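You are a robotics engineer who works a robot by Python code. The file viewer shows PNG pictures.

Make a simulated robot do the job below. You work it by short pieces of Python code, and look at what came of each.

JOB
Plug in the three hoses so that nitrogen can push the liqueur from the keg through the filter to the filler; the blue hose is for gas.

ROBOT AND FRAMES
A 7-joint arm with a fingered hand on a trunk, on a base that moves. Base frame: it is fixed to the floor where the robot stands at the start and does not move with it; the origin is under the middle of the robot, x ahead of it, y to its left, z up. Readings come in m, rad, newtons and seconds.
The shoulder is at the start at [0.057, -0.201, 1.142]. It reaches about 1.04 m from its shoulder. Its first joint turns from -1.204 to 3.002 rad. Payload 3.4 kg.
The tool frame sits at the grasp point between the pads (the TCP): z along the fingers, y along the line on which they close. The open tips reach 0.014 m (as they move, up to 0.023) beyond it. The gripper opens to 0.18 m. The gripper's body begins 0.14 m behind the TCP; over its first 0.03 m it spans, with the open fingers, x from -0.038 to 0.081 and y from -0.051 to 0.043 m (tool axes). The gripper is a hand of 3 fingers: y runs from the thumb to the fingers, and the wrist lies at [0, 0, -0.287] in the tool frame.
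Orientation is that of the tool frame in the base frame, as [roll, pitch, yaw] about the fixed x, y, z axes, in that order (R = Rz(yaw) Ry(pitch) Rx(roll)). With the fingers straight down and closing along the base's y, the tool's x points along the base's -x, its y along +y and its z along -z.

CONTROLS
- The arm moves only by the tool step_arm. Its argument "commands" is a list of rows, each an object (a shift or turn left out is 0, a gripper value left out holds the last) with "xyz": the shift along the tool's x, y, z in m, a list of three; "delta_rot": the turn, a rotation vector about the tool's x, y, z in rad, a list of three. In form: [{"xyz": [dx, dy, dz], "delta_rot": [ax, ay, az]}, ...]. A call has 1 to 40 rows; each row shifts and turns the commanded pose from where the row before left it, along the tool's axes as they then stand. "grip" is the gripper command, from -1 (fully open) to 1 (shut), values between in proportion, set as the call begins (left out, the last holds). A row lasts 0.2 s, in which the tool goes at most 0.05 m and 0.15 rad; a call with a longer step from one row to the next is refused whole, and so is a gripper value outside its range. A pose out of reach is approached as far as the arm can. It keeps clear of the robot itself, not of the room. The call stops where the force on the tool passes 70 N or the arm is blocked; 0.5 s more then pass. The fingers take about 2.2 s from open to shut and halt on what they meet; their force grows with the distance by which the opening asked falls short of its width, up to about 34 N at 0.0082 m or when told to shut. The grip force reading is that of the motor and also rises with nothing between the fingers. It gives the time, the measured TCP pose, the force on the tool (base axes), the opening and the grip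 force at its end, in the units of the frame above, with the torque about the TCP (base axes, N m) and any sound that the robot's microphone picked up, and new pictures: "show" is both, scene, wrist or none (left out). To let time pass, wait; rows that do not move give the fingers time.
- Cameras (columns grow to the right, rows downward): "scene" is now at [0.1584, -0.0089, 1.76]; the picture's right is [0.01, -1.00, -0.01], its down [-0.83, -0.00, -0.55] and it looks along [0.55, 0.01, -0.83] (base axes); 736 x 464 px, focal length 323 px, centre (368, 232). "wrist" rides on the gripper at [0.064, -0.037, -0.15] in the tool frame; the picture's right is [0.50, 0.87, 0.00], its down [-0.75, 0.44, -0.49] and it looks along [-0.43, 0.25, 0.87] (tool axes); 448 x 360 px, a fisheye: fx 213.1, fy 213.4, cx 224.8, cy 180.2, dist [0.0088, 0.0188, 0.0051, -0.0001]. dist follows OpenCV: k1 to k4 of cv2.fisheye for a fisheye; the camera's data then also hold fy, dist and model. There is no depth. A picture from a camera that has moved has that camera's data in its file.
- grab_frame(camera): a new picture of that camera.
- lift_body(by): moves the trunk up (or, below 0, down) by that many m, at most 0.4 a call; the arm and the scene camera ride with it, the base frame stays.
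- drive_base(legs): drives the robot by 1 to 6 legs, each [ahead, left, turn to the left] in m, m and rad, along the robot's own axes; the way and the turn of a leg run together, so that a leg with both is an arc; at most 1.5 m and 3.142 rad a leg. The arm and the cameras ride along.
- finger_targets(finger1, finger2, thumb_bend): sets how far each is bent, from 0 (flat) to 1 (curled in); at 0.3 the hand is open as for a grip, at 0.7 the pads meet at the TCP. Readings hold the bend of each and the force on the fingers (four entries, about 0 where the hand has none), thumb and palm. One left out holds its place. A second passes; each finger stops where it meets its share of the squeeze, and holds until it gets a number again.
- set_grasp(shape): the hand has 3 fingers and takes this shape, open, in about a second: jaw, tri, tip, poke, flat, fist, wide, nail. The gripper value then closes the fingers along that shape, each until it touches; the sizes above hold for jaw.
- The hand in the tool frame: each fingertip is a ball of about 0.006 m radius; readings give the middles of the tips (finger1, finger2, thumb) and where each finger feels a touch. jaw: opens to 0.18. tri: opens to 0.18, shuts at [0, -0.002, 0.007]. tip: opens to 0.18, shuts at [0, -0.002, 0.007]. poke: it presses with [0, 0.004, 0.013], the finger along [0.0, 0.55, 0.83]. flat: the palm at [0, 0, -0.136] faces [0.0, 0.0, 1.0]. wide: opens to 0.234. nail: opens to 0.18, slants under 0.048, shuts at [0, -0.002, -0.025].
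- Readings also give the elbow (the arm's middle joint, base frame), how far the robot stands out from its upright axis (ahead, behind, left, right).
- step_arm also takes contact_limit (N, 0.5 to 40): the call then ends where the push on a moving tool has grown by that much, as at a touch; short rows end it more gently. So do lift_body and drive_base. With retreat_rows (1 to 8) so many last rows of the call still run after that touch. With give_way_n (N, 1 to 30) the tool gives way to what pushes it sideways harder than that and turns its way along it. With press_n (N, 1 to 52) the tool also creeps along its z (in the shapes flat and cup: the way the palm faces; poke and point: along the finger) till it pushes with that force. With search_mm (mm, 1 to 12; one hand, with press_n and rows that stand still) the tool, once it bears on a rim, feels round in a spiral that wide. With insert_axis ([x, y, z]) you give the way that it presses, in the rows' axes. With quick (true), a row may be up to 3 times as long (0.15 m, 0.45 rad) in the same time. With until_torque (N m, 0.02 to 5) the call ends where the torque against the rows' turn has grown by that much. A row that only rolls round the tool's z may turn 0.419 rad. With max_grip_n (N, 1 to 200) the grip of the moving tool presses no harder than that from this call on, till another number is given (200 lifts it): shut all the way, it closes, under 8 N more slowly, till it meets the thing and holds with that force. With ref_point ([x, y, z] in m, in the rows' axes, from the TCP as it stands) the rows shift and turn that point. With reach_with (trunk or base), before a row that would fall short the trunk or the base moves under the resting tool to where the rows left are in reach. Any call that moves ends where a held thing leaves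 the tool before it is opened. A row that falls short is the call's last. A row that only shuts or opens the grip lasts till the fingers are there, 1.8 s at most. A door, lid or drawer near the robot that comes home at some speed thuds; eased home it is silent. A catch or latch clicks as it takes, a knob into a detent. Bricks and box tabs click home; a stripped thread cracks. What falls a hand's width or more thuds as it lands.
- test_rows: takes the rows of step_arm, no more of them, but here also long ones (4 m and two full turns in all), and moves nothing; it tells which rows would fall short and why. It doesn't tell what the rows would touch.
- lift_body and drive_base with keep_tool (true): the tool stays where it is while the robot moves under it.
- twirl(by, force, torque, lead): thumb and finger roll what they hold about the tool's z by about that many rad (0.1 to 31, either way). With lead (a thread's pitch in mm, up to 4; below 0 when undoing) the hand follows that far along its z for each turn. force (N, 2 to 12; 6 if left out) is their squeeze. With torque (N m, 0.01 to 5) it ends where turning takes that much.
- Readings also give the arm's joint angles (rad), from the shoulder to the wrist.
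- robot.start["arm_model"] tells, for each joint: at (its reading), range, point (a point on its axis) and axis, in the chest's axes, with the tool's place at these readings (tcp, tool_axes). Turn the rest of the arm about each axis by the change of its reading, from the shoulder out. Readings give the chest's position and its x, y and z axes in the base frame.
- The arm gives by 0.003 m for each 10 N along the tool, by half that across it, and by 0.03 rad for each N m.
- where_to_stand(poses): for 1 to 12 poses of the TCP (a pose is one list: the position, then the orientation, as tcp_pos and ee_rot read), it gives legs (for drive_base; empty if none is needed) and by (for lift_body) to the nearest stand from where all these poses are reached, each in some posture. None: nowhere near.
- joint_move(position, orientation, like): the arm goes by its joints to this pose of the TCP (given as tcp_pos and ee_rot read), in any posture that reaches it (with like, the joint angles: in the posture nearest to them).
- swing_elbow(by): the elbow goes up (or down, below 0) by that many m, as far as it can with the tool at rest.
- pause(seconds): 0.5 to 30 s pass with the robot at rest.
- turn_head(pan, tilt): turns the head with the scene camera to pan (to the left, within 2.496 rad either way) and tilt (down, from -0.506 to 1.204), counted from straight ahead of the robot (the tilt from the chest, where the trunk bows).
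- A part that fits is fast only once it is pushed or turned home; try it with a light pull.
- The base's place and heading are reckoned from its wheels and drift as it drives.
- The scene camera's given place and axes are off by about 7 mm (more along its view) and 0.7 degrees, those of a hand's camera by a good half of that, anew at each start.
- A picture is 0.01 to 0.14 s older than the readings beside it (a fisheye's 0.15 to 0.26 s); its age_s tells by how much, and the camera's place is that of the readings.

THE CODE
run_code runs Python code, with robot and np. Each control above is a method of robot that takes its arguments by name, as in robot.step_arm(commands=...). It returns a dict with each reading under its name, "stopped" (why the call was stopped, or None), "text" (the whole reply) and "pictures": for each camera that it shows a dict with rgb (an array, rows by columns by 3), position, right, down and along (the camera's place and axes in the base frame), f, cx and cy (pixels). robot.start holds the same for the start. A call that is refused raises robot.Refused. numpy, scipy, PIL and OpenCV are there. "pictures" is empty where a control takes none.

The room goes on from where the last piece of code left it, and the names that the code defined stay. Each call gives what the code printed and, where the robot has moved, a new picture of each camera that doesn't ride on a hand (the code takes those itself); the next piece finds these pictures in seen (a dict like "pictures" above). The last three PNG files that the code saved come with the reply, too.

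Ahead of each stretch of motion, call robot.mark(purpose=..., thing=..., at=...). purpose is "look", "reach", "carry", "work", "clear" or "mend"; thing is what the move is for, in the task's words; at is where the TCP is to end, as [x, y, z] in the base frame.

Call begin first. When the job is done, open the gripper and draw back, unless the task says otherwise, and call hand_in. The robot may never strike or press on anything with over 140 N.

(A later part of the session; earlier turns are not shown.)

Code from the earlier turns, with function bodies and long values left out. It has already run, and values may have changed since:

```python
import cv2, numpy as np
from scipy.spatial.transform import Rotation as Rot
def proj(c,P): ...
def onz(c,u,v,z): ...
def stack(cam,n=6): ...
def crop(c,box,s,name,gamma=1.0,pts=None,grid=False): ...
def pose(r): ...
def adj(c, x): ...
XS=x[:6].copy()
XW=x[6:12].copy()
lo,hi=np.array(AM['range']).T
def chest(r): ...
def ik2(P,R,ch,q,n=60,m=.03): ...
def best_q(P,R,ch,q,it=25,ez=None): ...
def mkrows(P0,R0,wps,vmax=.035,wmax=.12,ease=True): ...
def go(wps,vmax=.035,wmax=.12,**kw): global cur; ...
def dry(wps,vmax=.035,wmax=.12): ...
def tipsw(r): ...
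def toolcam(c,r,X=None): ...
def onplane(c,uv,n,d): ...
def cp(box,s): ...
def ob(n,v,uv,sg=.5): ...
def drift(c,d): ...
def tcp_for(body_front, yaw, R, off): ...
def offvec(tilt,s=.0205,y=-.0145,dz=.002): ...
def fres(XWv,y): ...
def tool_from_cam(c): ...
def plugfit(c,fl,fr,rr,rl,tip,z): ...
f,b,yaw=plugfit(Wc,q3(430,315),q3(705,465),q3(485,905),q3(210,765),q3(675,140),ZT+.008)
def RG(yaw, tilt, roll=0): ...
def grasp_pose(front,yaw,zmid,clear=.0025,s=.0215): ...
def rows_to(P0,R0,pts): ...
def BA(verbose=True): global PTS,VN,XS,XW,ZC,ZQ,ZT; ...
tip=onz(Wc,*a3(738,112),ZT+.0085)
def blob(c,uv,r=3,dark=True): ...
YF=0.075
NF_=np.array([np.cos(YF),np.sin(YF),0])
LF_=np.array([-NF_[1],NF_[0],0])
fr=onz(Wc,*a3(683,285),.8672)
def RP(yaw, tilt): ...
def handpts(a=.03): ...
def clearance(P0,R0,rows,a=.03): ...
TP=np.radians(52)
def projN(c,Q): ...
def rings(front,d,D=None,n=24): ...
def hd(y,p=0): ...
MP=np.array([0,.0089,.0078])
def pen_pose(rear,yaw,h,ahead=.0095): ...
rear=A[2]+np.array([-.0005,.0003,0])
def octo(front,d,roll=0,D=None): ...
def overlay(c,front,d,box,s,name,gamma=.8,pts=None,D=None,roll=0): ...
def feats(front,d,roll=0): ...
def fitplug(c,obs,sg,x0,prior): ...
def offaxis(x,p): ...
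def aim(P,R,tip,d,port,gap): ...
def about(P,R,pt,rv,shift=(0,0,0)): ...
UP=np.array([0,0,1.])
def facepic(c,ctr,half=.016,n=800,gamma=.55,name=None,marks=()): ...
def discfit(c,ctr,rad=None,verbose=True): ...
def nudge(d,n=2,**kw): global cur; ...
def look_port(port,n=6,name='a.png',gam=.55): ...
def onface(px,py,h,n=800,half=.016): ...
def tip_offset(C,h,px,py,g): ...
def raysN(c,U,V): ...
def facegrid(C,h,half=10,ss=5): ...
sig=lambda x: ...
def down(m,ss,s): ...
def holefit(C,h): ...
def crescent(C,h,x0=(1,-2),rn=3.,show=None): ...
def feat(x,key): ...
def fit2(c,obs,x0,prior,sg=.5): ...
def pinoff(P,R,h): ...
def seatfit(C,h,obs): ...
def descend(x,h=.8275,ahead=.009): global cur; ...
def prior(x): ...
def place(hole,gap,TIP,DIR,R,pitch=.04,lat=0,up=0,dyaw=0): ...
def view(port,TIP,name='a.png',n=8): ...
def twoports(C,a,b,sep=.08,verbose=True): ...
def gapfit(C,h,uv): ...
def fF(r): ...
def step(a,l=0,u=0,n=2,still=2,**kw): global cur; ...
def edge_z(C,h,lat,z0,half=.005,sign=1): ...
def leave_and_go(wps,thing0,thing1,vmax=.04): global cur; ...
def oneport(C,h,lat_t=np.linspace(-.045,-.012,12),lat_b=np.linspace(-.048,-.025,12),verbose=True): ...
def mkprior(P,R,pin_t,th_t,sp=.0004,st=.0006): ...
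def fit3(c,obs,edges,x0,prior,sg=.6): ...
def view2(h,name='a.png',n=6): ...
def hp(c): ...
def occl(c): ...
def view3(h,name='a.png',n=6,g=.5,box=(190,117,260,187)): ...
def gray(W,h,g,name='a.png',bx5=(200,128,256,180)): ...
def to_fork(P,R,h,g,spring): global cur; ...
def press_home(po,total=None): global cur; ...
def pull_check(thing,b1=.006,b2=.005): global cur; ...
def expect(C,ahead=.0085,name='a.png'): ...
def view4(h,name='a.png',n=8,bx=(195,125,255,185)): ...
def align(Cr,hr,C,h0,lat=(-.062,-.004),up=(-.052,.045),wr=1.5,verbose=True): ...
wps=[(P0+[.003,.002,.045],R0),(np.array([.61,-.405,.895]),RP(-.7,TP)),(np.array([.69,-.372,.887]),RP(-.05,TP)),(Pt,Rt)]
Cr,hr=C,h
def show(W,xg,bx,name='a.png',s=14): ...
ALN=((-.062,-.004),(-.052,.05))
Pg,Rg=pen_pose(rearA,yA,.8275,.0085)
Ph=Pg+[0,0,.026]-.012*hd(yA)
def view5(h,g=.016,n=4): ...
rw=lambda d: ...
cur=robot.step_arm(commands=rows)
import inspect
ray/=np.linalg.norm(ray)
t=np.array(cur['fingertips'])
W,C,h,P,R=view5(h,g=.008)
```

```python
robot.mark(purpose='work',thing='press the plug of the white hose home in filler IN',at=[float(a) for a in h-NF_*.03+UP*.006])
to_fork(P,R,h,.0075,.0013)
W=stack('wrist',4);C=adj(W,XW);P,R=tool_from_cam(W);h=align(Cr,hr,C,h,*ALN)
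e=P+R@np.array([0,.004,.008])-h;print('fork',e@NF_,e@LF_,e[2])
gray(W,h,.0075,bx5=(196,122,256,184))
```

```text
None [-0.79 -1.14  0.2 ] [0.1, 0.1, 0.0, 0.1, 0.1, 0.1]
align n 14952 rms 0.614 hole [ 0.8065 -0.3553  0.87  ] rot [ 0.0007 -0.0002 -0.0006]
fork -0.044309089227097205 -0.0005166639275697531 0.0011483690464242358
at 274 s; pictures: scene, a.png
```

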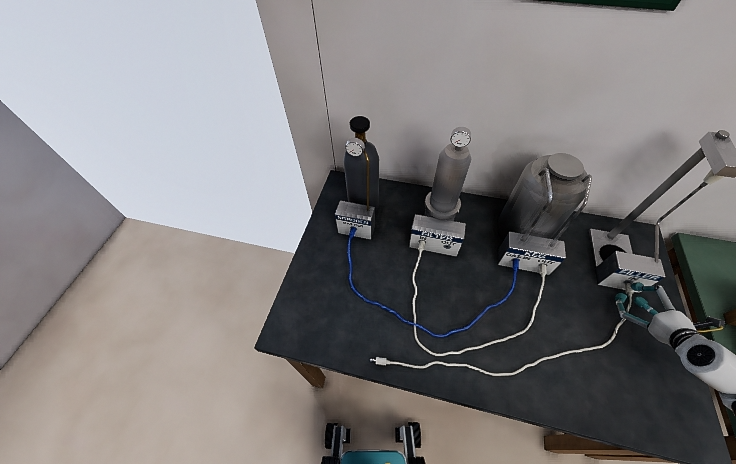

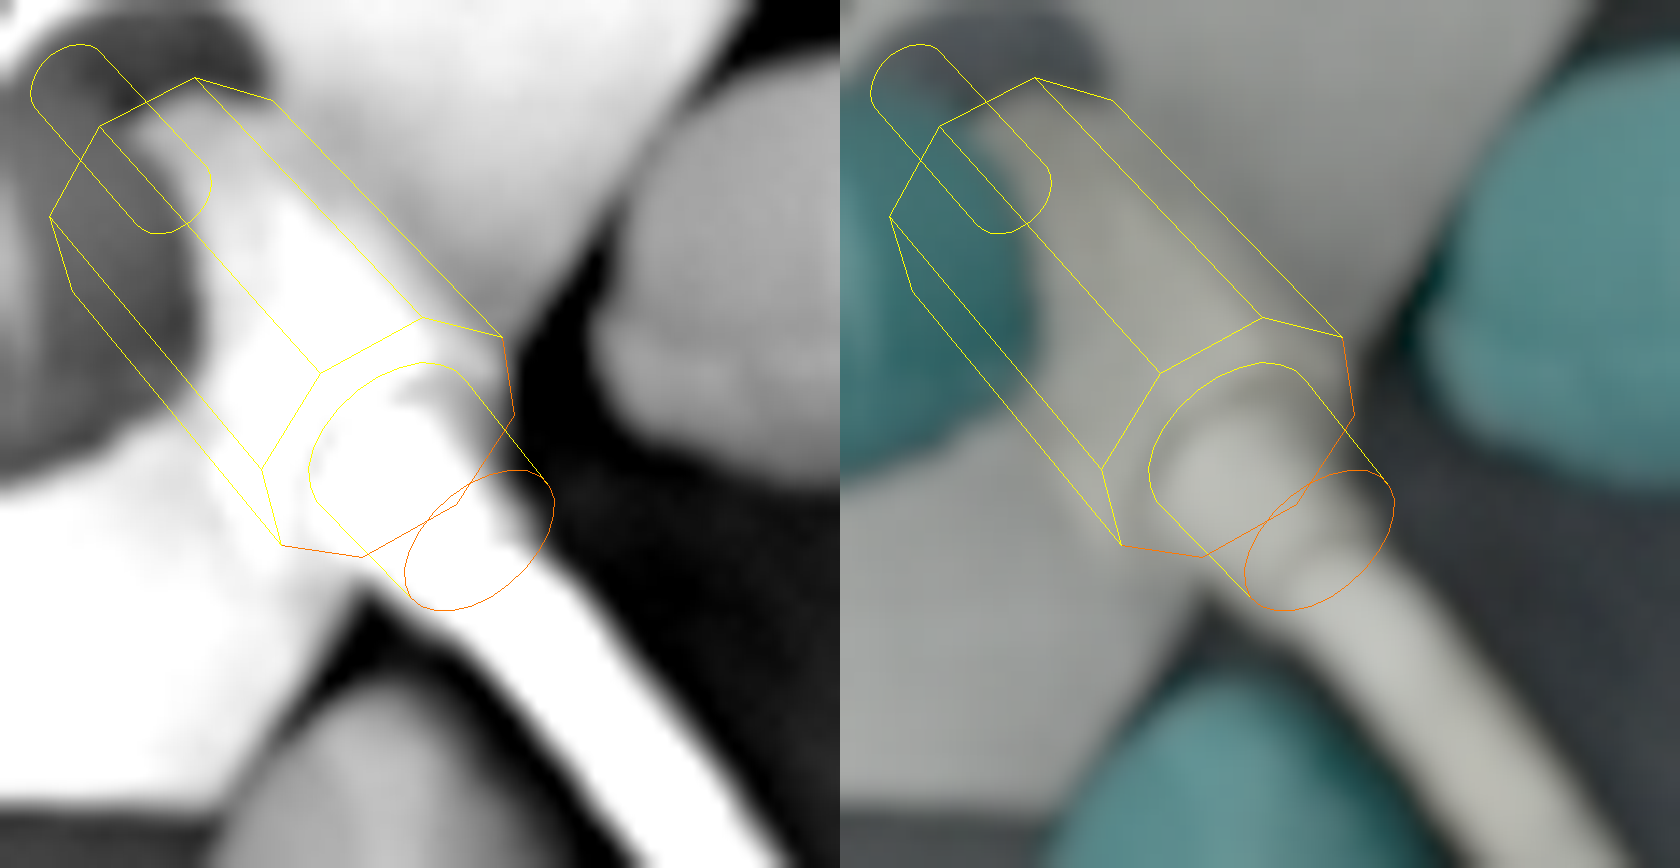

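```python
cur=robot.finger_targets(finger1=.705,finger2=.705);print(fF(cur),cur['finger forces'],cur['fingertips'])
W=stack('wrist',3);C=adj(W,XW);P,R=tool_from_cam(W);h=align(Cr,hr,C,h,*ALN);po=pinoff(P,R,h);print(po)
gray(W,h,.008,bx5=(196,122,256,184))
```

```text
[-0.92 -0.03 -0.28] [0.0, 0.0, 0.1, 0.1, 0.0, 0.0] [[0.0071, 0.0043, 0.0087], [-0.0088, 0.0051, 0.0074], [-0.0001, -0.0194, 0.0077]]
align n 14973 rms 0.617 hole [ 0.8078 -0.3561  0.8701] rot [ 0.0007  0.0003 -0.0002]
[-0.0466  0.0011  0.0003]
at 275 s; pictures: scene, a.png
```

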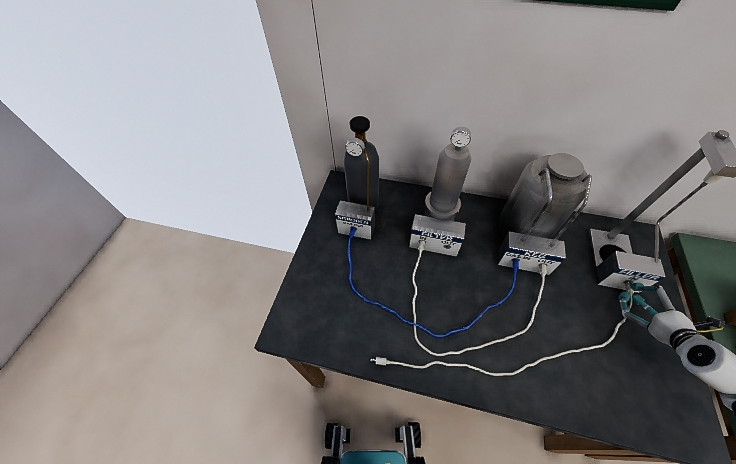

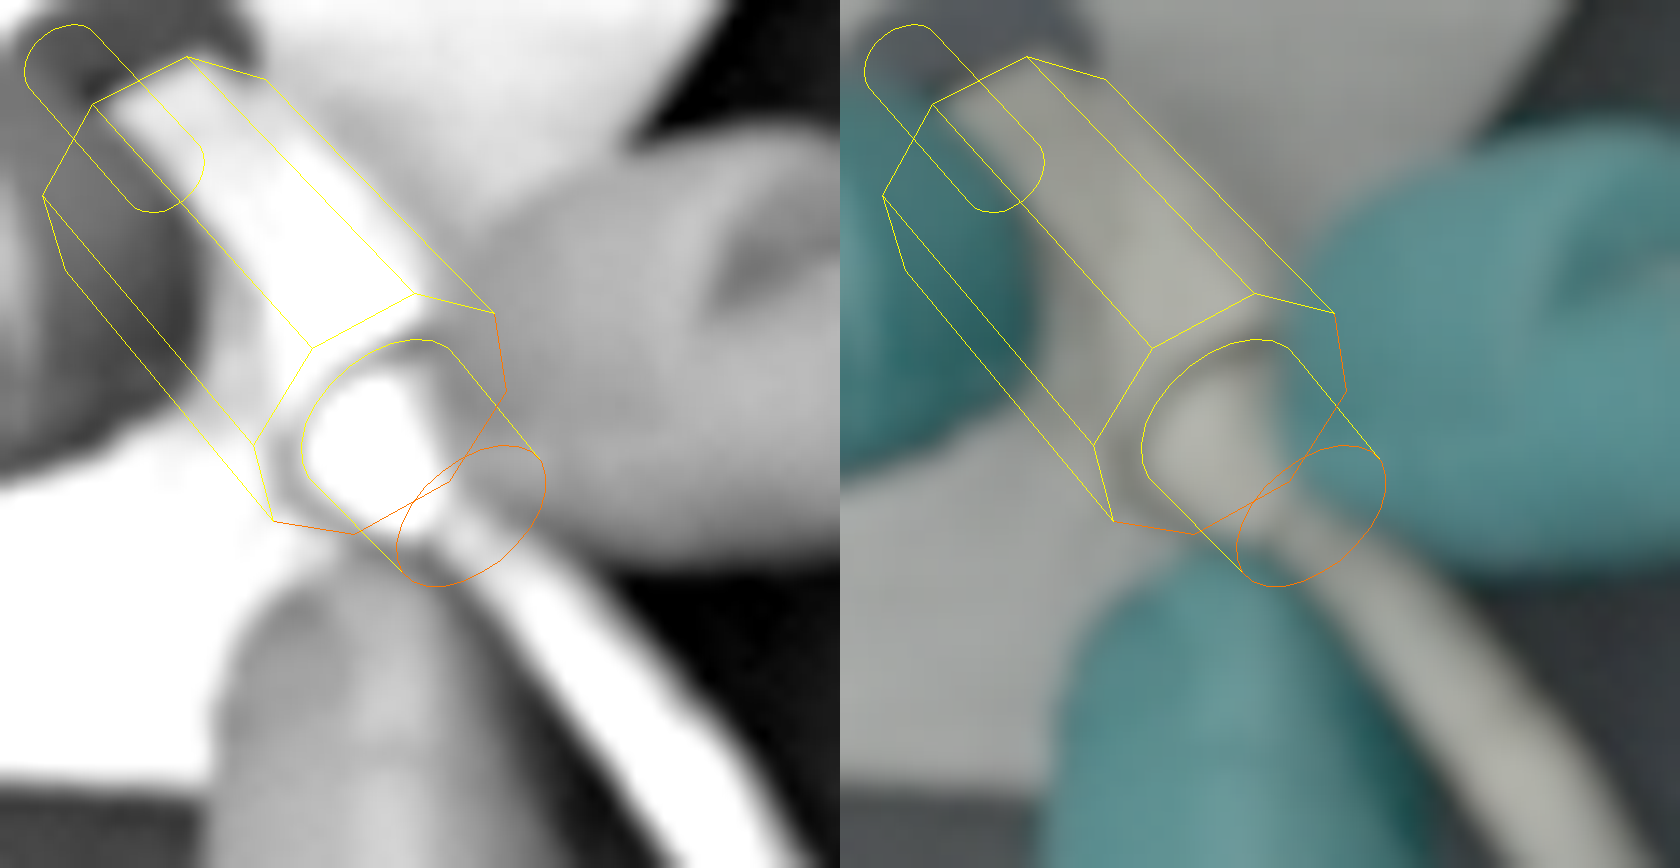

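```python
press_home(po)
W=stack('wrist',3);C=adj(W,XW);P,R=tool_from_cam(W);h=align(Cr,hr,C,h,*ALN);print(pinoff(P,R,h))
gray(W,h,0,bx5=(196,122,256,184))
```

```text
stopped in row 6: the force on the tool changed by as much as was asked; the commanded pose now lies on the row's line, as far along as the tool got [-6.17  1.97 -2.7 ] [0.0, 7.5, 0.0, 0.0, 0.0, 0.0] [[0.0055, -0.0035, 0.006], [-0.0062, -0.004, 0.0071], [-0.0001, -0.0194, 0.0077]] heard snap
align n 13229 rms 1.113 hole [ 0.811  -0.3554  0.8726] rot [ 0.0008  0.0007 -0.0002]
[-0.0351 -0.0009  0.006 ]
at 277 s; pictures: scene, a.png
```

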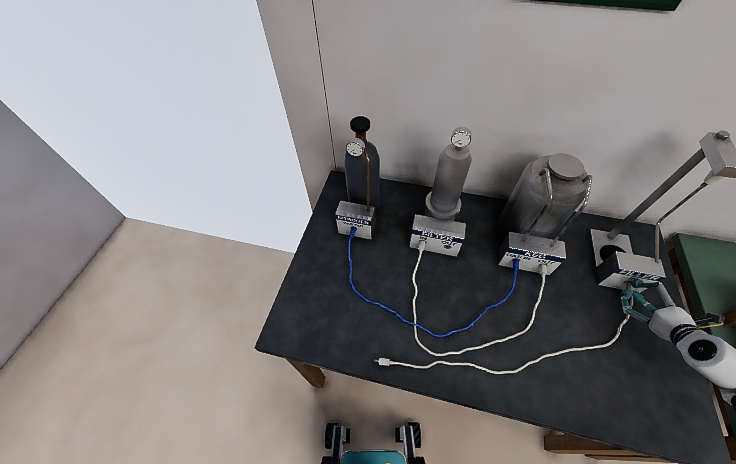

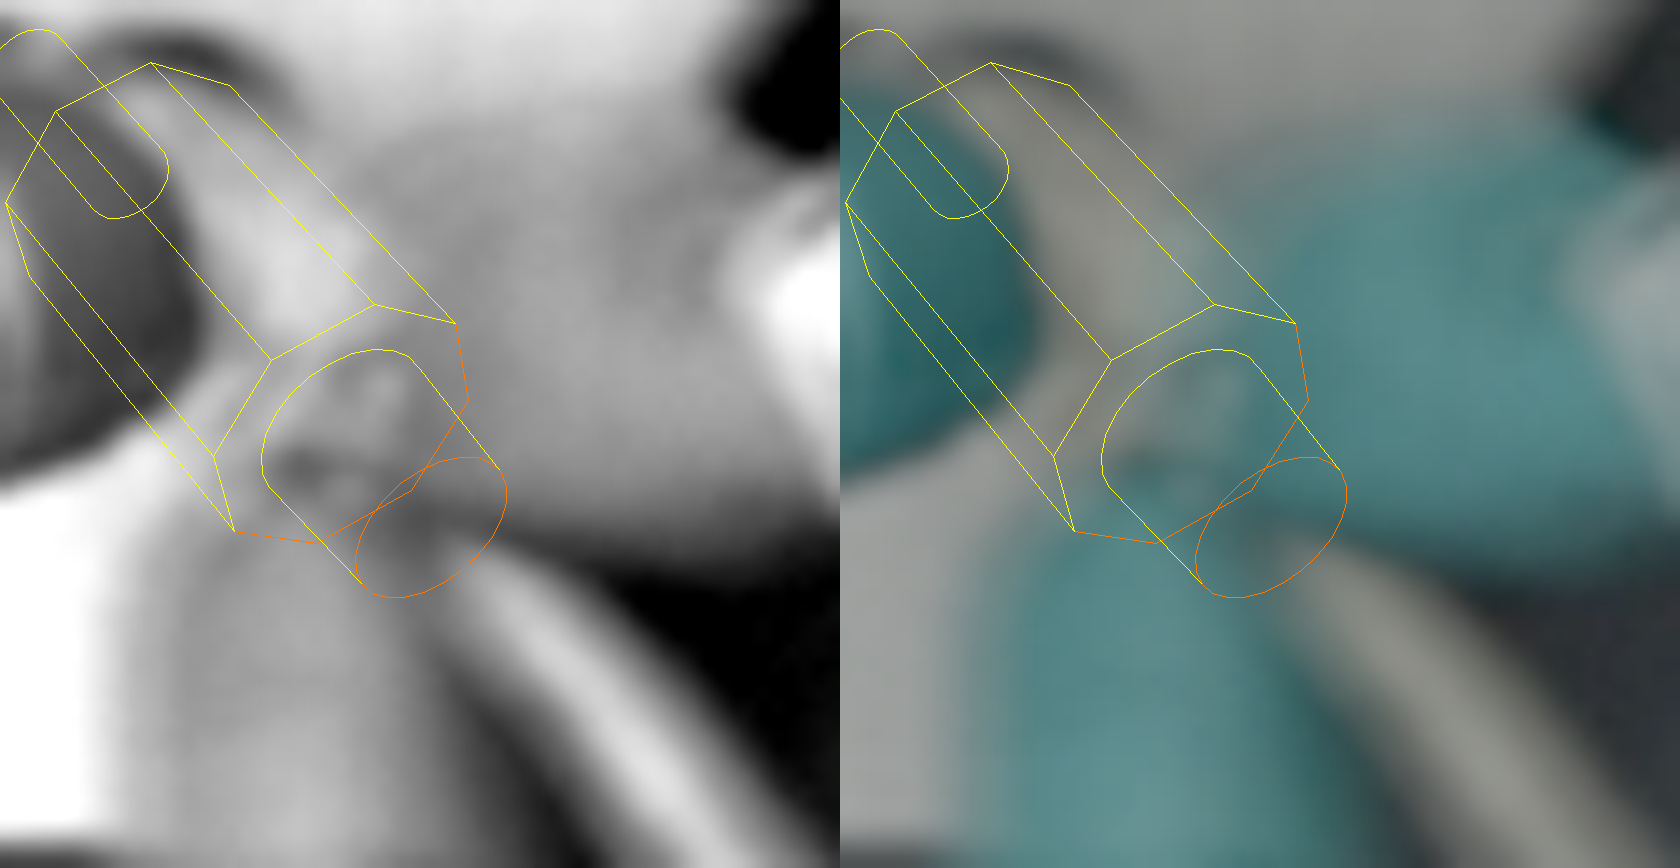

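```python
W=stack('wrist',4);C=adj(W,XW);P,R=tool_from_cam(W);h=align(Cr,hr,C,h,*ALN);print(pinoff(P,R,h))
gray(W,h,0,bx5=(196,122,256,184))
print(cur['text'])
r=robot.grab_frame(camera='wrist');print(r['text'])
```

```text
align n 14352 rms 0.638 hole [ 0.8105 -0.356   0.871 ] rot [ 0.     -0.0004  0.    ]
[-0.0345 -0.0003  0.0077]
t: 277.1
tcp_pos: [0.7645, -0.3618, 0.8746]
ee_rot: [-2.24, -0.002, -1.485]
force: [-6.3, 1.5, -2.7]
torque: [-0.02, 0.02, 0.11]
finger_gap: 0.003
gripper_force: 4.0
shape: fingers
bend: [0.71, 0.71, 0.64]
finger forces: [0.0, 7.5, 0.0, 0.0, 0.0, 0.0]
fingertips: [[0.0055, -0.0035, 0.006], [-0.0062, -0.004, 0.0071], [-0.0001, -0.0194, 0.0077]]
touch: [-, [-0.0086, -0.0069, 0.0133], -]
joint angles: [1.66, 1.871, -1.831, 1.456, -1.141, 0.414, -0.485]
elbow: [0.1883, -0.3638, 1.1346]
joints allow a turn about the tool's z of: [5.585, -2.618]
trunk travel left (down, up): [-0.249, 0.293]
robot x, y, heading: [0.037, 0.1917, 0.31]
stands out: [0.549, 0.268, 0.264, 0.813]
chest position: [0.0758, 0.1989, 1.1423]
chest axes: [[0.9445, 0.3035, -0.1254], [-0.3051, 0.9523, 0.0064], [0.1213, 0.0322, 0.9921]]
head pan, tilt: [0.007, 0.981]
heard: snap
stopped in row 6: the force on the tool changed by as much as was asked; the commanded pose now lies on the row's line, as far along as the tool got
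taken
at 277 s; pictures: a.png
```

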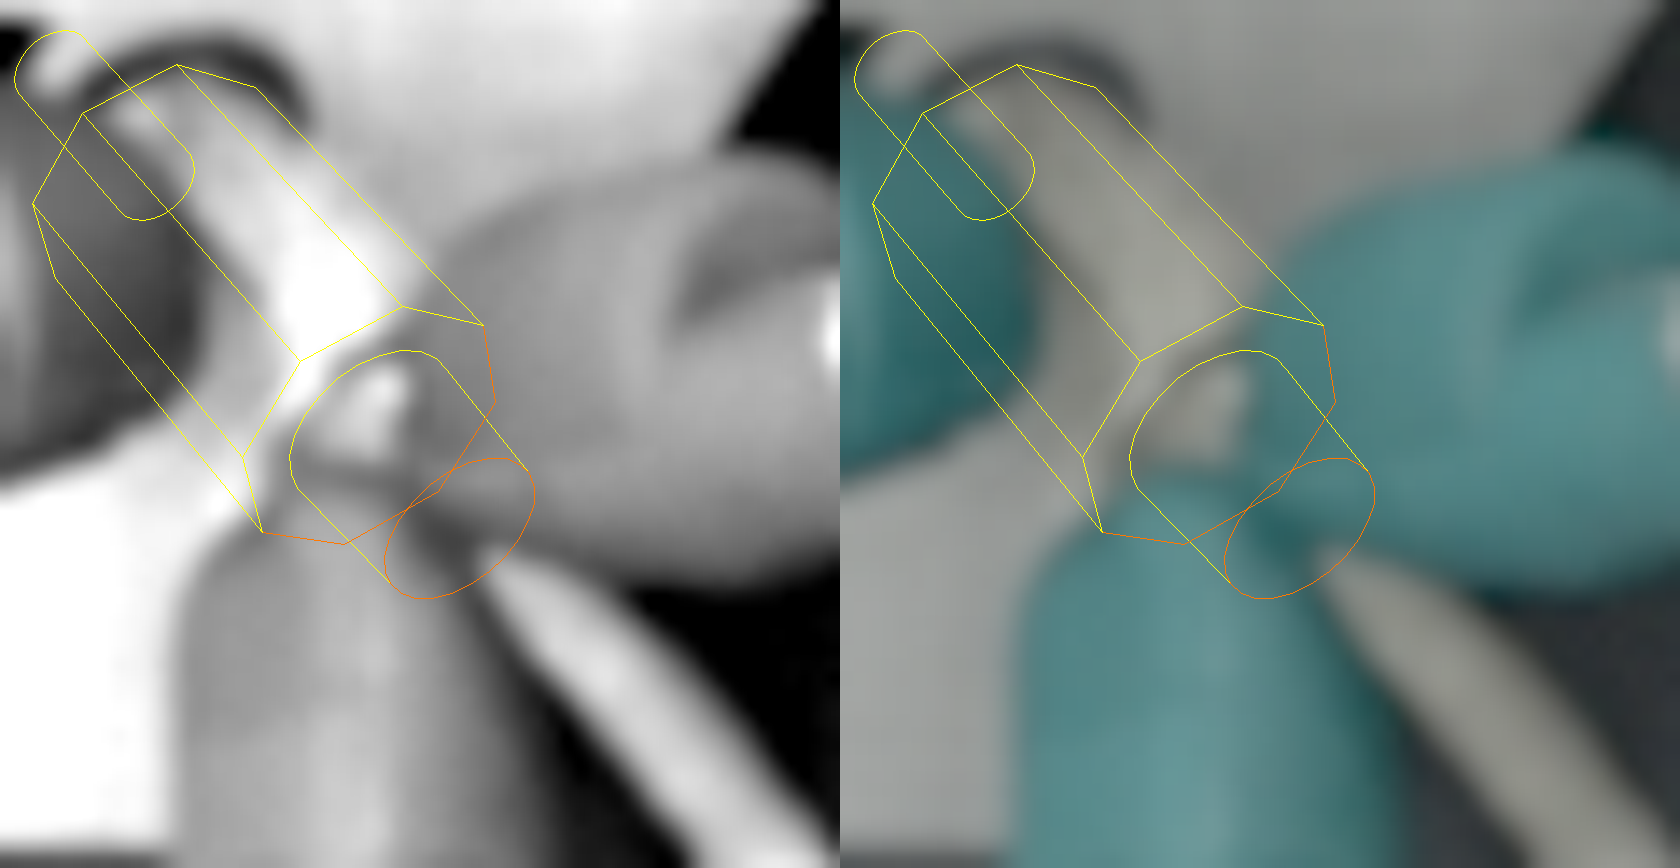

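```python
e=P+R@np.array([0,.004,.008])-h;print('fork',e@NF_,e@LF_,e[2])
P0,R0=pose(cur)
robot.mark(purpose='work',thing='light pull on the plug in filler IN',at=[float(a) for a in P0-NF_*.007])
step(-.002,-(e@LF_),-e[2]-.0003,n=1,still=2,grip=.72)
print(cur['fingertips'])
cur=robot.finger_targets(finger1=.715,finger2=.715);print(fF(cur),cur['finger forces'],cur['fingertips'],cur.get('heard'))
if min(cur['finger forces'][:2])>1.5:
    step(-.005,0,0,n=2,still=2);print(cur['fingertips'])
W=stack('wrist',3);C=adj(W,XW);P,R=tool_from_cam(W);h=align(Cr,hr,C,h,*ALN);print(pinoff(P,R,h))
gray(W,h,0,bx5=(192,118,256,184))
```

```text
fork -0.03815810984154237 -0.0007240548312749235 0.0006461119876647325
None F [-0.15  0.51 -0.45] fing [0.1, 0.0, 0.0, 0.0, 0.0, 0.0] heard None
[[0.0173, 0.0097, 0.0077], [-0.0174, 0.0094, 0.0063], [-0.0004, -0.0191, 0.008]]
[-1.32  0.38 -0.51] [0.0, 0.0, 0.0, 0.1, 0.1, 0.0] [[0.0088, 0.004, 0.0068], [-0.0081, 0.0039, 0.0083], [-0.0004, -0.0191, 0.008]] None
align n 14674 rms 0.647 hole [ 0.8078 -0.3563  0.8706] rot [ 0.0001  0.0004 -0.    ]
[-0.0402 -0.0013 -0.0007]
at 279 s; pictures: scene, a.png
```

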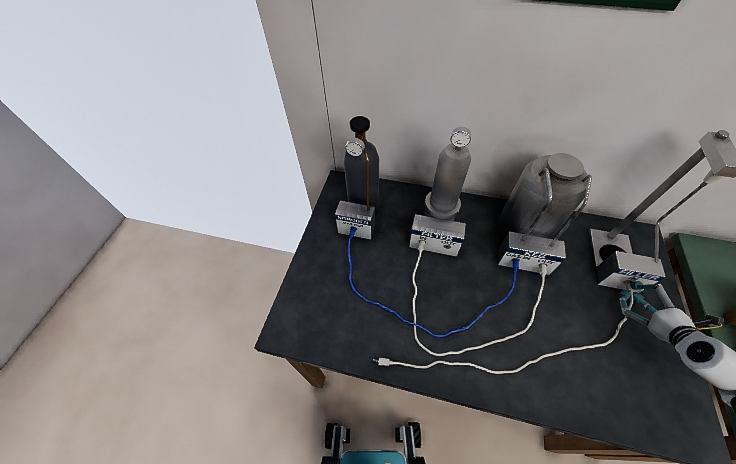

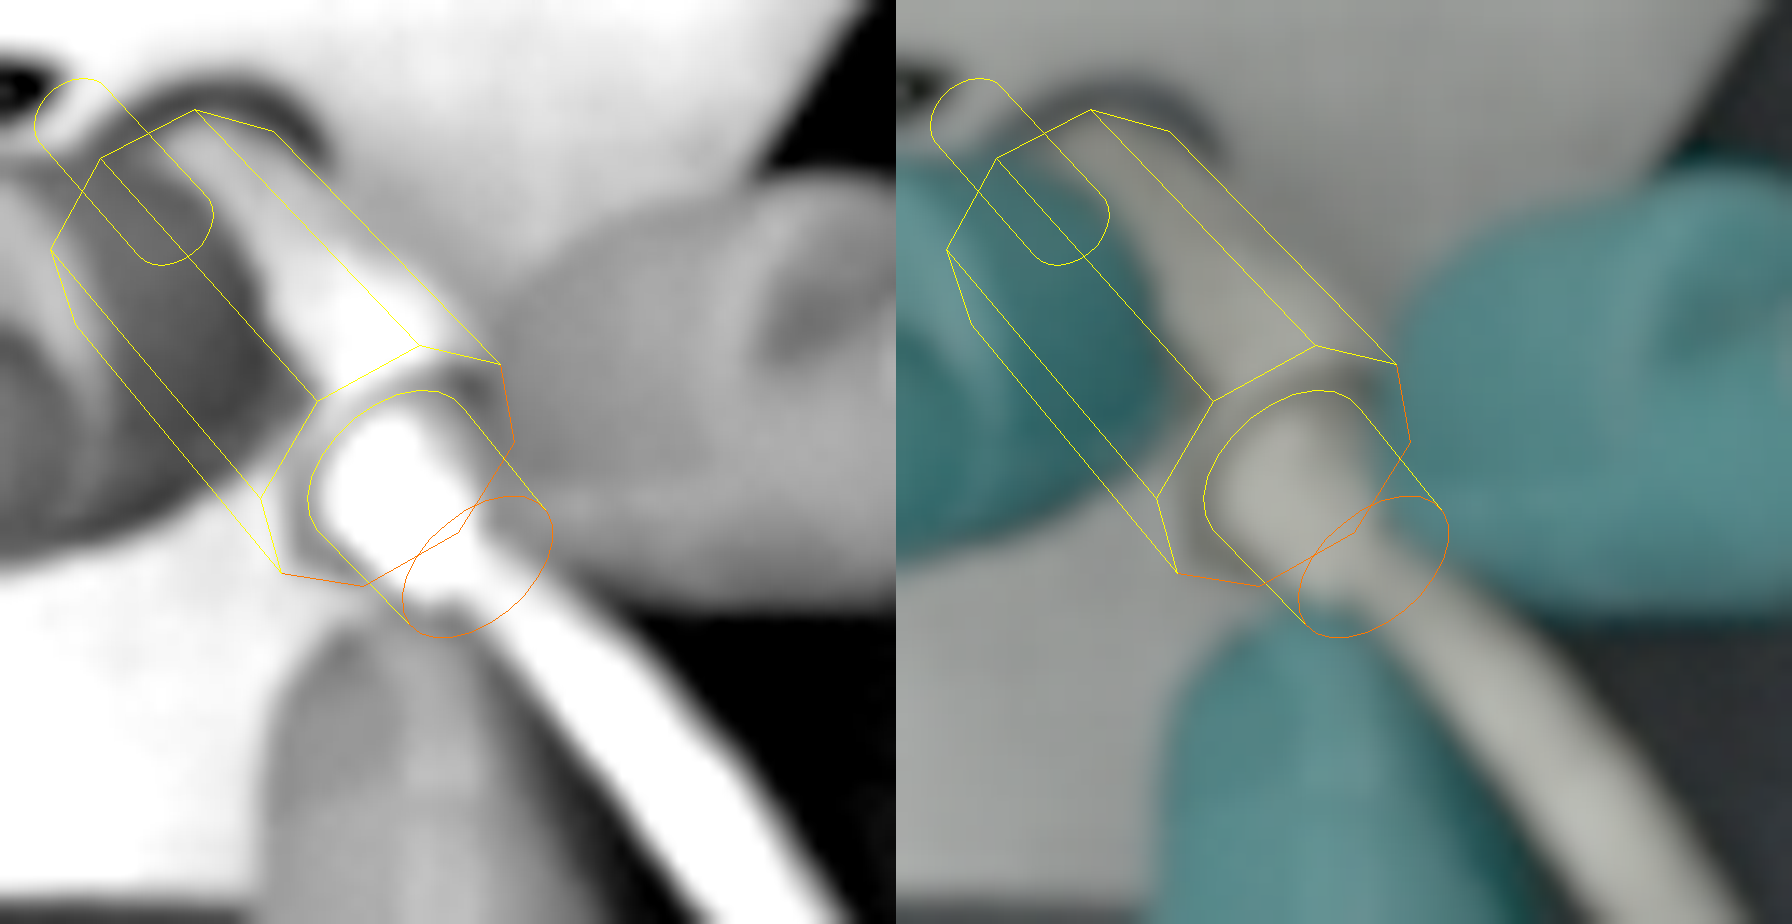

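```python
step(-.005,0,0,n=2,still=2);print(cur['fingertips'])
W=stack('wrist',3);C=adj(W,XW);P,R=tool_from_cam(W);h=align(Cr,hr,C,h,*ALN);print(pinoff(P,R,h))
gray(W,h,0,bx5=(192,118,256,184))
```

```text
None F [ 2.95  0.25 -0.43] fing [0.0, 0.0, 0.0, 0.0, 0.1, 0.1] heard None
[[0.0085, 0.002, 0.0063], [-0.0072, 0.0022, 0.0068], [-0.0004, -0.0191, 0.008]]
align n 14506 rms 0.63 hole [ 0.8084 -0.3568  0.8693] rot [0.0003 0.0001 0.0002]
[-0.0423 -0.001   0.0011]
at 280 s; pictures: scene, a.png
```

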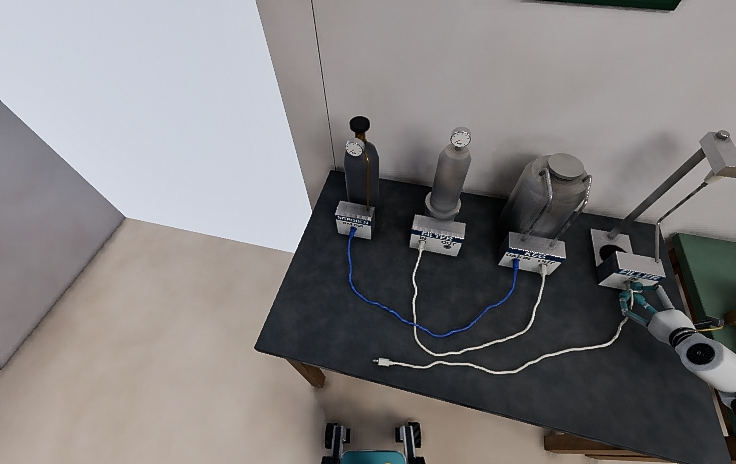

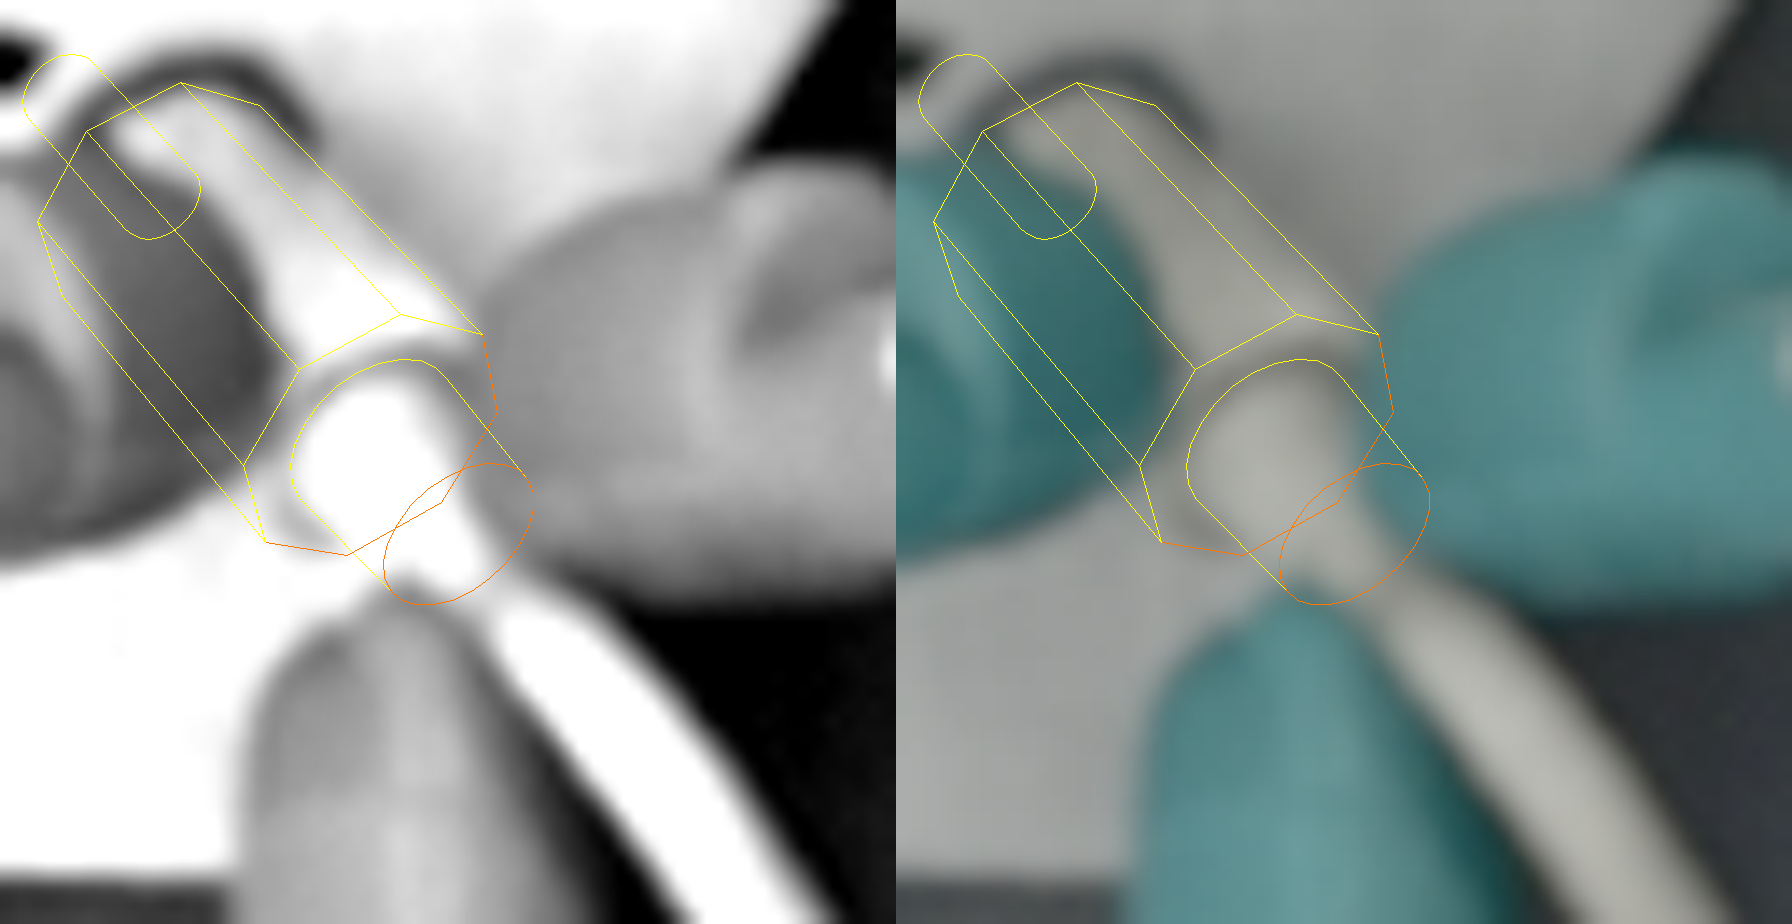

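```python
S=stack('scene',6);CS=adj(S,XS)
crop(S,(355,340,425,385),16,'a.png',.7)
crop(S,(300,190,700,400),4,'b.png',.8)
```

```text
at 280 s; pictures: a.png, b.png
```

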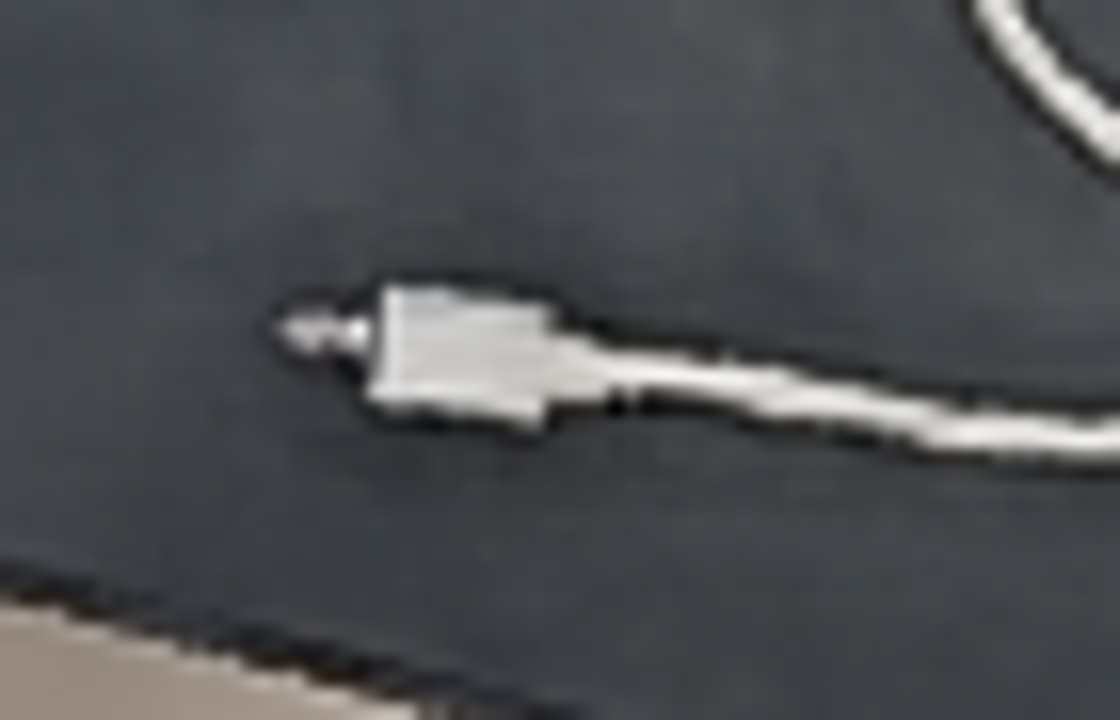

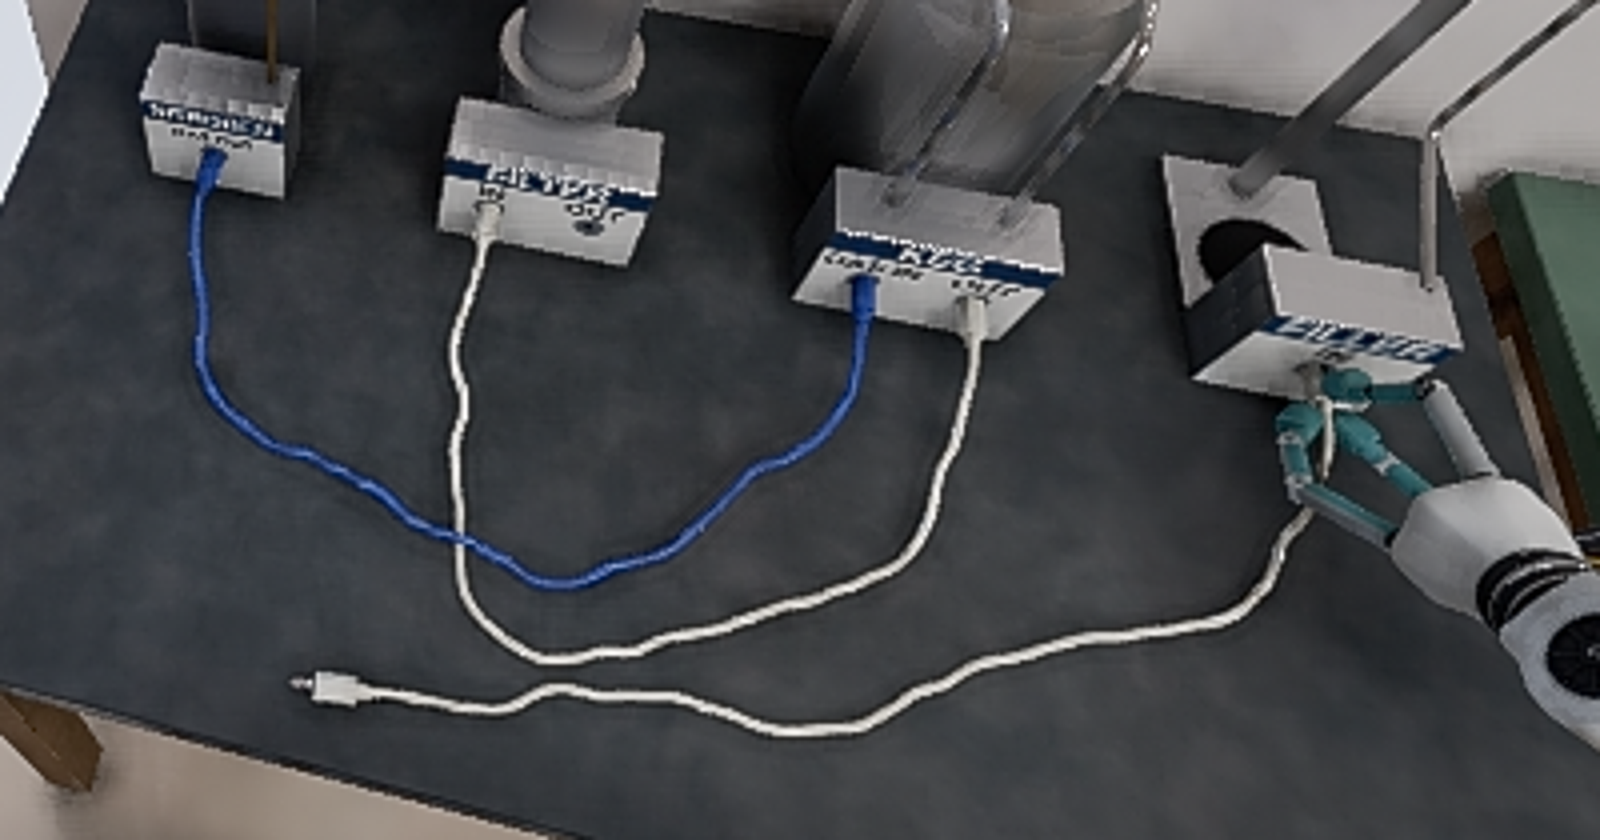

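```python
pk=lambda u,v:(355+u/16-.5,340+v/16-.5)
tip,fr,rear=[onz(CS,pk(*q),.829) for q in((278,330),(378,345),(548,365))]
print(tip,fr,rear);yaw=np.arctan2(*(tip-rear)[[1,0]]);print(yaw,np.linalg.norm(fr-rear),np.linalg.norm(tip-rear))
print(PTS)
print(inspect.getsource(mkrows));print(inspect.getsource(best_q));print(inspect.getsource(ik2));print(MP)
Pg,Rg=pen_pose(rear,yaw,.8275,.009);Ph=Pg+[0,0,.03]-.014*hd(yaw)
P0,R0=pose(cur)
w0=(P0-NF_*.03+UP*.03,R0)
wps=[w0,(np.array([.64,-.30,.935]),RP(.3,TP)),(np.array([.46,.02,.93]),RP(1.1,TP)),(Ph-.05*hd(yaw)+[0,0,.035],RP(yaw-.05,TP)),(Ph,Rg)]
dry(wps,.04)
print(cur['joint angles'],cur['elbow'])
```

```text
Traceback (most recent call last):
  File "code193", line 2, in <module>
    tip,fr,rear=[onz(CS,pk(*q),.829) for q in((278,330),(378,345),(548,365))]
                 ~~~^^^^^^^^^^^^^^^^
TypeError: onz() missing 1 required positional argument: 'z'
at 280 s; pictures: none, as the robot has not moved
```

```python
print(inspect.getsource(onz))
tip,fr,rear=[onz(CS,*pk(*q),.829) for q in((278,330),(378,345),(548,365))]
print(tip,fr,rear);yaw=np.arctan2(*(tip-rear)[[1,0]]);print(yaw,np.linalg.norm(fr-rear),np.linalg.norm(tip-rear))
print(PTS)
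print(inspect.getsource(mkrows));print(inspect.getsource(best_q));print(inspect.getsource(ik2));print(MP)
Pg,Rg=pen_pose(rear,yaw,.8275,.009);Ph=Pg+[0,0,.03]-.014*hd(yaw)
P0,R0=pose(cur)
w0=(P0-NF_*.03+UP*.03,R0)
wps=[w0,(np.array([.64,-.30,.935]),RP(.3,TP)),(np.array([.46,.02,.93]),RP(1.1,TP)),(Ph-.05*hd(yaw)+[0,0,.035],RP(yaw-.05,TP)),(Ph,Rg)]
dry(wps,.04)
print(cur['joint angles'],cur['elbow'])
```

```text
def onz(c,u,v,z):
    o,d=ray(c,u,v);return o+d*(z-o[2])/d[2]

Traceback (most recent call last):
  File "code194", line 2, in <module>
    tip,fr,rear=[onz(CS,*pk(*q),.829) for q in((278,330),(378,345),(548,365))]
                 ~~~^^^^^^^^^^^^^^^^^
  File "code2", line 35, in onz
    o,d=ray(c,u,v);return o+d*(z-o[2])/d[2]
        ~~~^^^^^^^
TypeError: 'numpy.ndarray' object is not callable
at 280 s; pictures: none, as the robot has not moved
```

```python
import linecache
src=''.join(linecache.getlines('code2'));exec(src[src.index('def ray'):src.index('def proj')])
tip,fr,rear=[onz(CS,*pk(*q),.829) for q in((278,330),(378,345),(548,365))]
print(tip,fr,rear);yaw=np.arctan2(*(tip-rear)[[1,0]]);print(yaw,np.linalg.norm(fr-rear),np.linalg.norm(tip-rear))
print(PTS)
print(MP)
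Pg,Rg=pen_pose(rear,yaw,.8275,.009);Ph=Pg+[0,0,.03]-.014*hd(yaw)
P0,R0=pose(cur)
w0=(P0-NF_*.03+UP*.03,R0)
wps=[w0,(np.array([.64,-.30,.935]),RP(.3,TP)),(np.array([.46,.02,.93]),RP(1.1,TP)),(Ph-.05*hd(yaw)+[0,0,.035],RP(yaw-.05,TP)),(Ph,Rg)]
dry(wps,.04)
print(cur['joint angles'],cur['elbow'])
```

```text
[0.3761 0.2976 0.829 ] [0.379  0.2807 0.829 ] [0.3847 0.2524 0.829 ]
1.759393104080227 0.028874342822281348 0.045989080151757136
{'P_fill': array([ 0.8082, -0.356 ,  0.8693]), 'P_fin': array([0.7631, 0.2515, 0.8693]), 'P_fout': array([0.7697, 0.1719, 0.8693]), 'P_kin': array([ 0.7847, -0.037 ,  0.8693]), 'P_kout': array([ 0.7902, -0.1168,  0.8693]), 'P_n2': array([0.7458, 0.48  , 0.8693]), 'c_Al': array([0.4776, 0.5618, 0.83  ]), 'c_Ar': array([ 0.6199, -0.2369,  0.83  ]), 'c_Bl': array([0.3661, 0.3797, 0.83  ]), 'c_Br': array([ 0.5282, -0.4172,  0.83  ]), 'c_bl': array([0.4637, 0.401 , 0.83  ]), 'c_br': array([ 0.5838, -0.4013,  0.83  ]), 'fil_bl': array([0.7604, 0.2905, 0.821 ]), 'fil_br': array([0.7726, 0.1332, 0.821 ]), 'fill_bl': array([ 0.8034, -0.2979,  0.821 ]), 'fill_br': array([ 0.8113, -0.4145,  0.821 ]), 'keg_bl': array([0.7813, 0.0023, 0.821 ]), 'keg_br': array([ 0.7926, -0.1557,  0.821 ]), 'n2_bl': array([0.7412, 0.5398, 0.821 ]), 'n2_br': array([0.7523, 0.4211, 0.821 ]), 'tc1': array([ 0.3952, -0.5611,  0.821 ])}
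[0.     0.0089 0.0078]
21 every row is in reach
fingertips at the last pose, as now bent (base frame): [[0.39, 0.252, 0.862], [0.374, 0.249, 0.862], [0.379, 0.264, 0.878]]
[1.642, 1.885, -1.819, 1.48, -1.161, 0.393, -0.457] [0.1825, -0.3653, 1.1384]
at 280 s; pictures: scene
```

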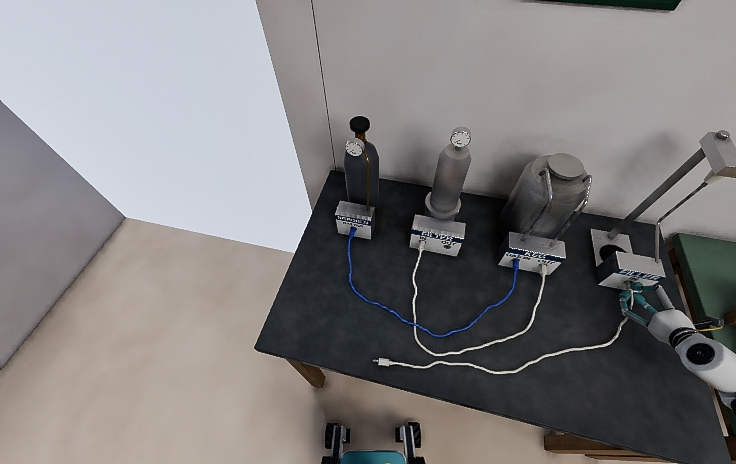

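```python
hf=PTS['P_fout'].copy()
TIPn=np.array([.001,-.018,.033])
Rf=RP(YF,TP);Pf=hf-NF_*.025-Rf@TIPn
carry=[(Pg+[0,0,.04],Rg),(np.array([.47,.235,.895]),RP(1.1,TP)),(np.array([.60,.175,.895]),RP(.35,TP)),(Pf,Rf)]
dry(wps+[(Pg,Rg)]+carry,.06,.25)
ch=chest(cur);q=np.array(cur['joint angles'])
Pc,Rc=pose(cur)
for r_ in mkrows(Pc,Rc,wps+[(Pg,Rg)]+carry,.06,.25):
    Pc=Pc+Rc@np.array(r_['xyz']);Rc=Rc@Rot.from_rotvec(r_['delta_rot']).as_matrix()
    q,e,pts=ik2(Pc,Rc,ch,q)
    print(Pc.round(3),q.round(2),round(e,4),pts[3].round(3))
print(lo,hi)
```

```text
23 would fall short: row 18, 19, 20, 21, 22, 23 (row 18: joint 4 at its end (1 is at the shoulder); short by 0.039 m and 0.244 rad; another posture of the arm reaches the last pose; with reach_with the robot looks for a place from which the rows are in reach)
fingertips at the last pose, as now bent (base frame): [[0.709, 0.16, 0.869], [0.708, 0.176, 0.869], [0.722, 0.169, 0.885]]
[ 0.734 -0.355  0.896] [ 1.62  1.95 -1.76  1.55 -1.2   0.43 -0.42] 0.0 [ 0.157 -0.366  1.142]
[ 0.694 -0.335  0.916] [ 1.67  2.06 -1.75  1.65 -1.14  0.52 -0.55] 0.0001 [ 0.116 -0.364  1.137]
[ 0.651 -0.301  0.929] [ 1.72  2.16 -1.75  1.76 -1.09  0.61 -0.67] 0.0 [ 0.077 -0.358  1.129]
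[ 0.616 -0.256  0.934] [ 1.75  2.23 -1.76  1.87 -1.06  0.68 -0.77] 0.0 [ 0.051 -0.352  1.121]
[ 0.587 -0.205  0.934] [ 1.78  2.28 -1.78  1.97 -1.04  0.73 -0.85] 0.0 [ 0.036 -0.347  1.114]
[ 0.558 -0.154  0.933] [ 1.79  2.3  -1.8   2.06 -1.03  0.77 -0.91] 0.0 [ 0.025 -0.343  1.109]
[ 0.529 -0.103  0.932] [ 1.8   2.32 -1.82  2.16 -1.03  0.8  -0.95] 0.0 [ 0.021 -0.341  1.106]
[ 0.5   -0.051  0.931] [ 1.81  2.31 -1.84  2.25 -1.03  0.82 -0.98] 0.0 [ 0.023 -0.342  1.105]
[0.473 0.001 0.929] [ 1.81  2.28 -1.87  2.33 -1.04  0.82 -1.  ] 0.0001 [ 0.035 -0.346  1.105]
[0.449 0.054 0.924] [ 1.81  2.18 -1.91  2.38 -1.06  0.82 -1.02] 0.0001 [ 0.072 -0.356  1.106]
[0.428 0.109 0.917] [ 1.83  2.01 -1.97  2.4  -1.06  0.8  -1.05] 0.0001 [ 0.135 -0.365  1.109]
[0.409 0.163 0.907] [ 1.84  1.8  -2.04  2.39 -1.06  0.74 -1.07] 0.0001 [ 0.217 -0.36   1.116]
[0.394 0.212 0.886] [ 1.82  1.57 -2.12  2.37 -1.06  0.63 -1.09] 0.0001 [ 0.298 -0.338  1.126]
[0.387 0.246 0.869] [ 1.79  1.43 -2.15  2.35 -1.11  0.52 -1.04] 0.0001 [ 0.348 -0.314  1.13 ]
[0.394 0.256 0.874] [ 1.81  1.4  -2.14  2.35 -1.13  0.5  -0.96] 0.0001 [ 0.358 -0.307  1.133]
[0.419 0.25  0.886] [ 1.93  1.46 -2.16  2.42 -1.48  0.44 -0.44] 0.0002 [ 0.339 -0.319  1.138]
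[0.452 0.24  0.891] [ 2.    1.47 -2.12  2.48 -1.91  0.5   0.21] 0.0093 [ 0.335 -0.321  1.143]
[0.489 0.225 0.894] [ 1.99  1.44 -2.01  2.48 -2.24  0.68  0.73] 0.0587 [ 0.344 -0.316  1.149]
[0.53  0.207 0.895] [ 1.93  1.37 -1.9   2.48 -2.42  0.91  1.1 ] 0.0759 [ 0.368 -0.301  1.154]
[0.574 0.189 0.894] [ 1.88  1.23 -1.84  2.48 -2.51  1.16  1.37] 0.0509 [ 0.409 -0.269  1.16 ]
[0.623 0.176 0.89 ] [ 1.85  1.11 -1.82  2.46 -2.53  1.33  1.53] 0.0001 [ 0.443 -0.234  1.162]
[0.672 0.17  0.882] [ 1.82  1.02 -1.81  2.31 -2.53  1.39  1.6 ] 0.0 [ 0.465 -0.207  1.161]
[0.708 0.168 0.875] [ 1.8   0.97 -1.8   2.2  -2.53  1.39  1.62] 0.0 [ 0.476 -0.192  1.158]
[-1.1519 -0.4014 -2.5656  0.0349 -2.8623 -2.0071 -3.002 ] [2.9671 2.5656 2.5656 2.5133 2.8623 2.0071 3.002 ]
at 280 s; pictures: scene
```

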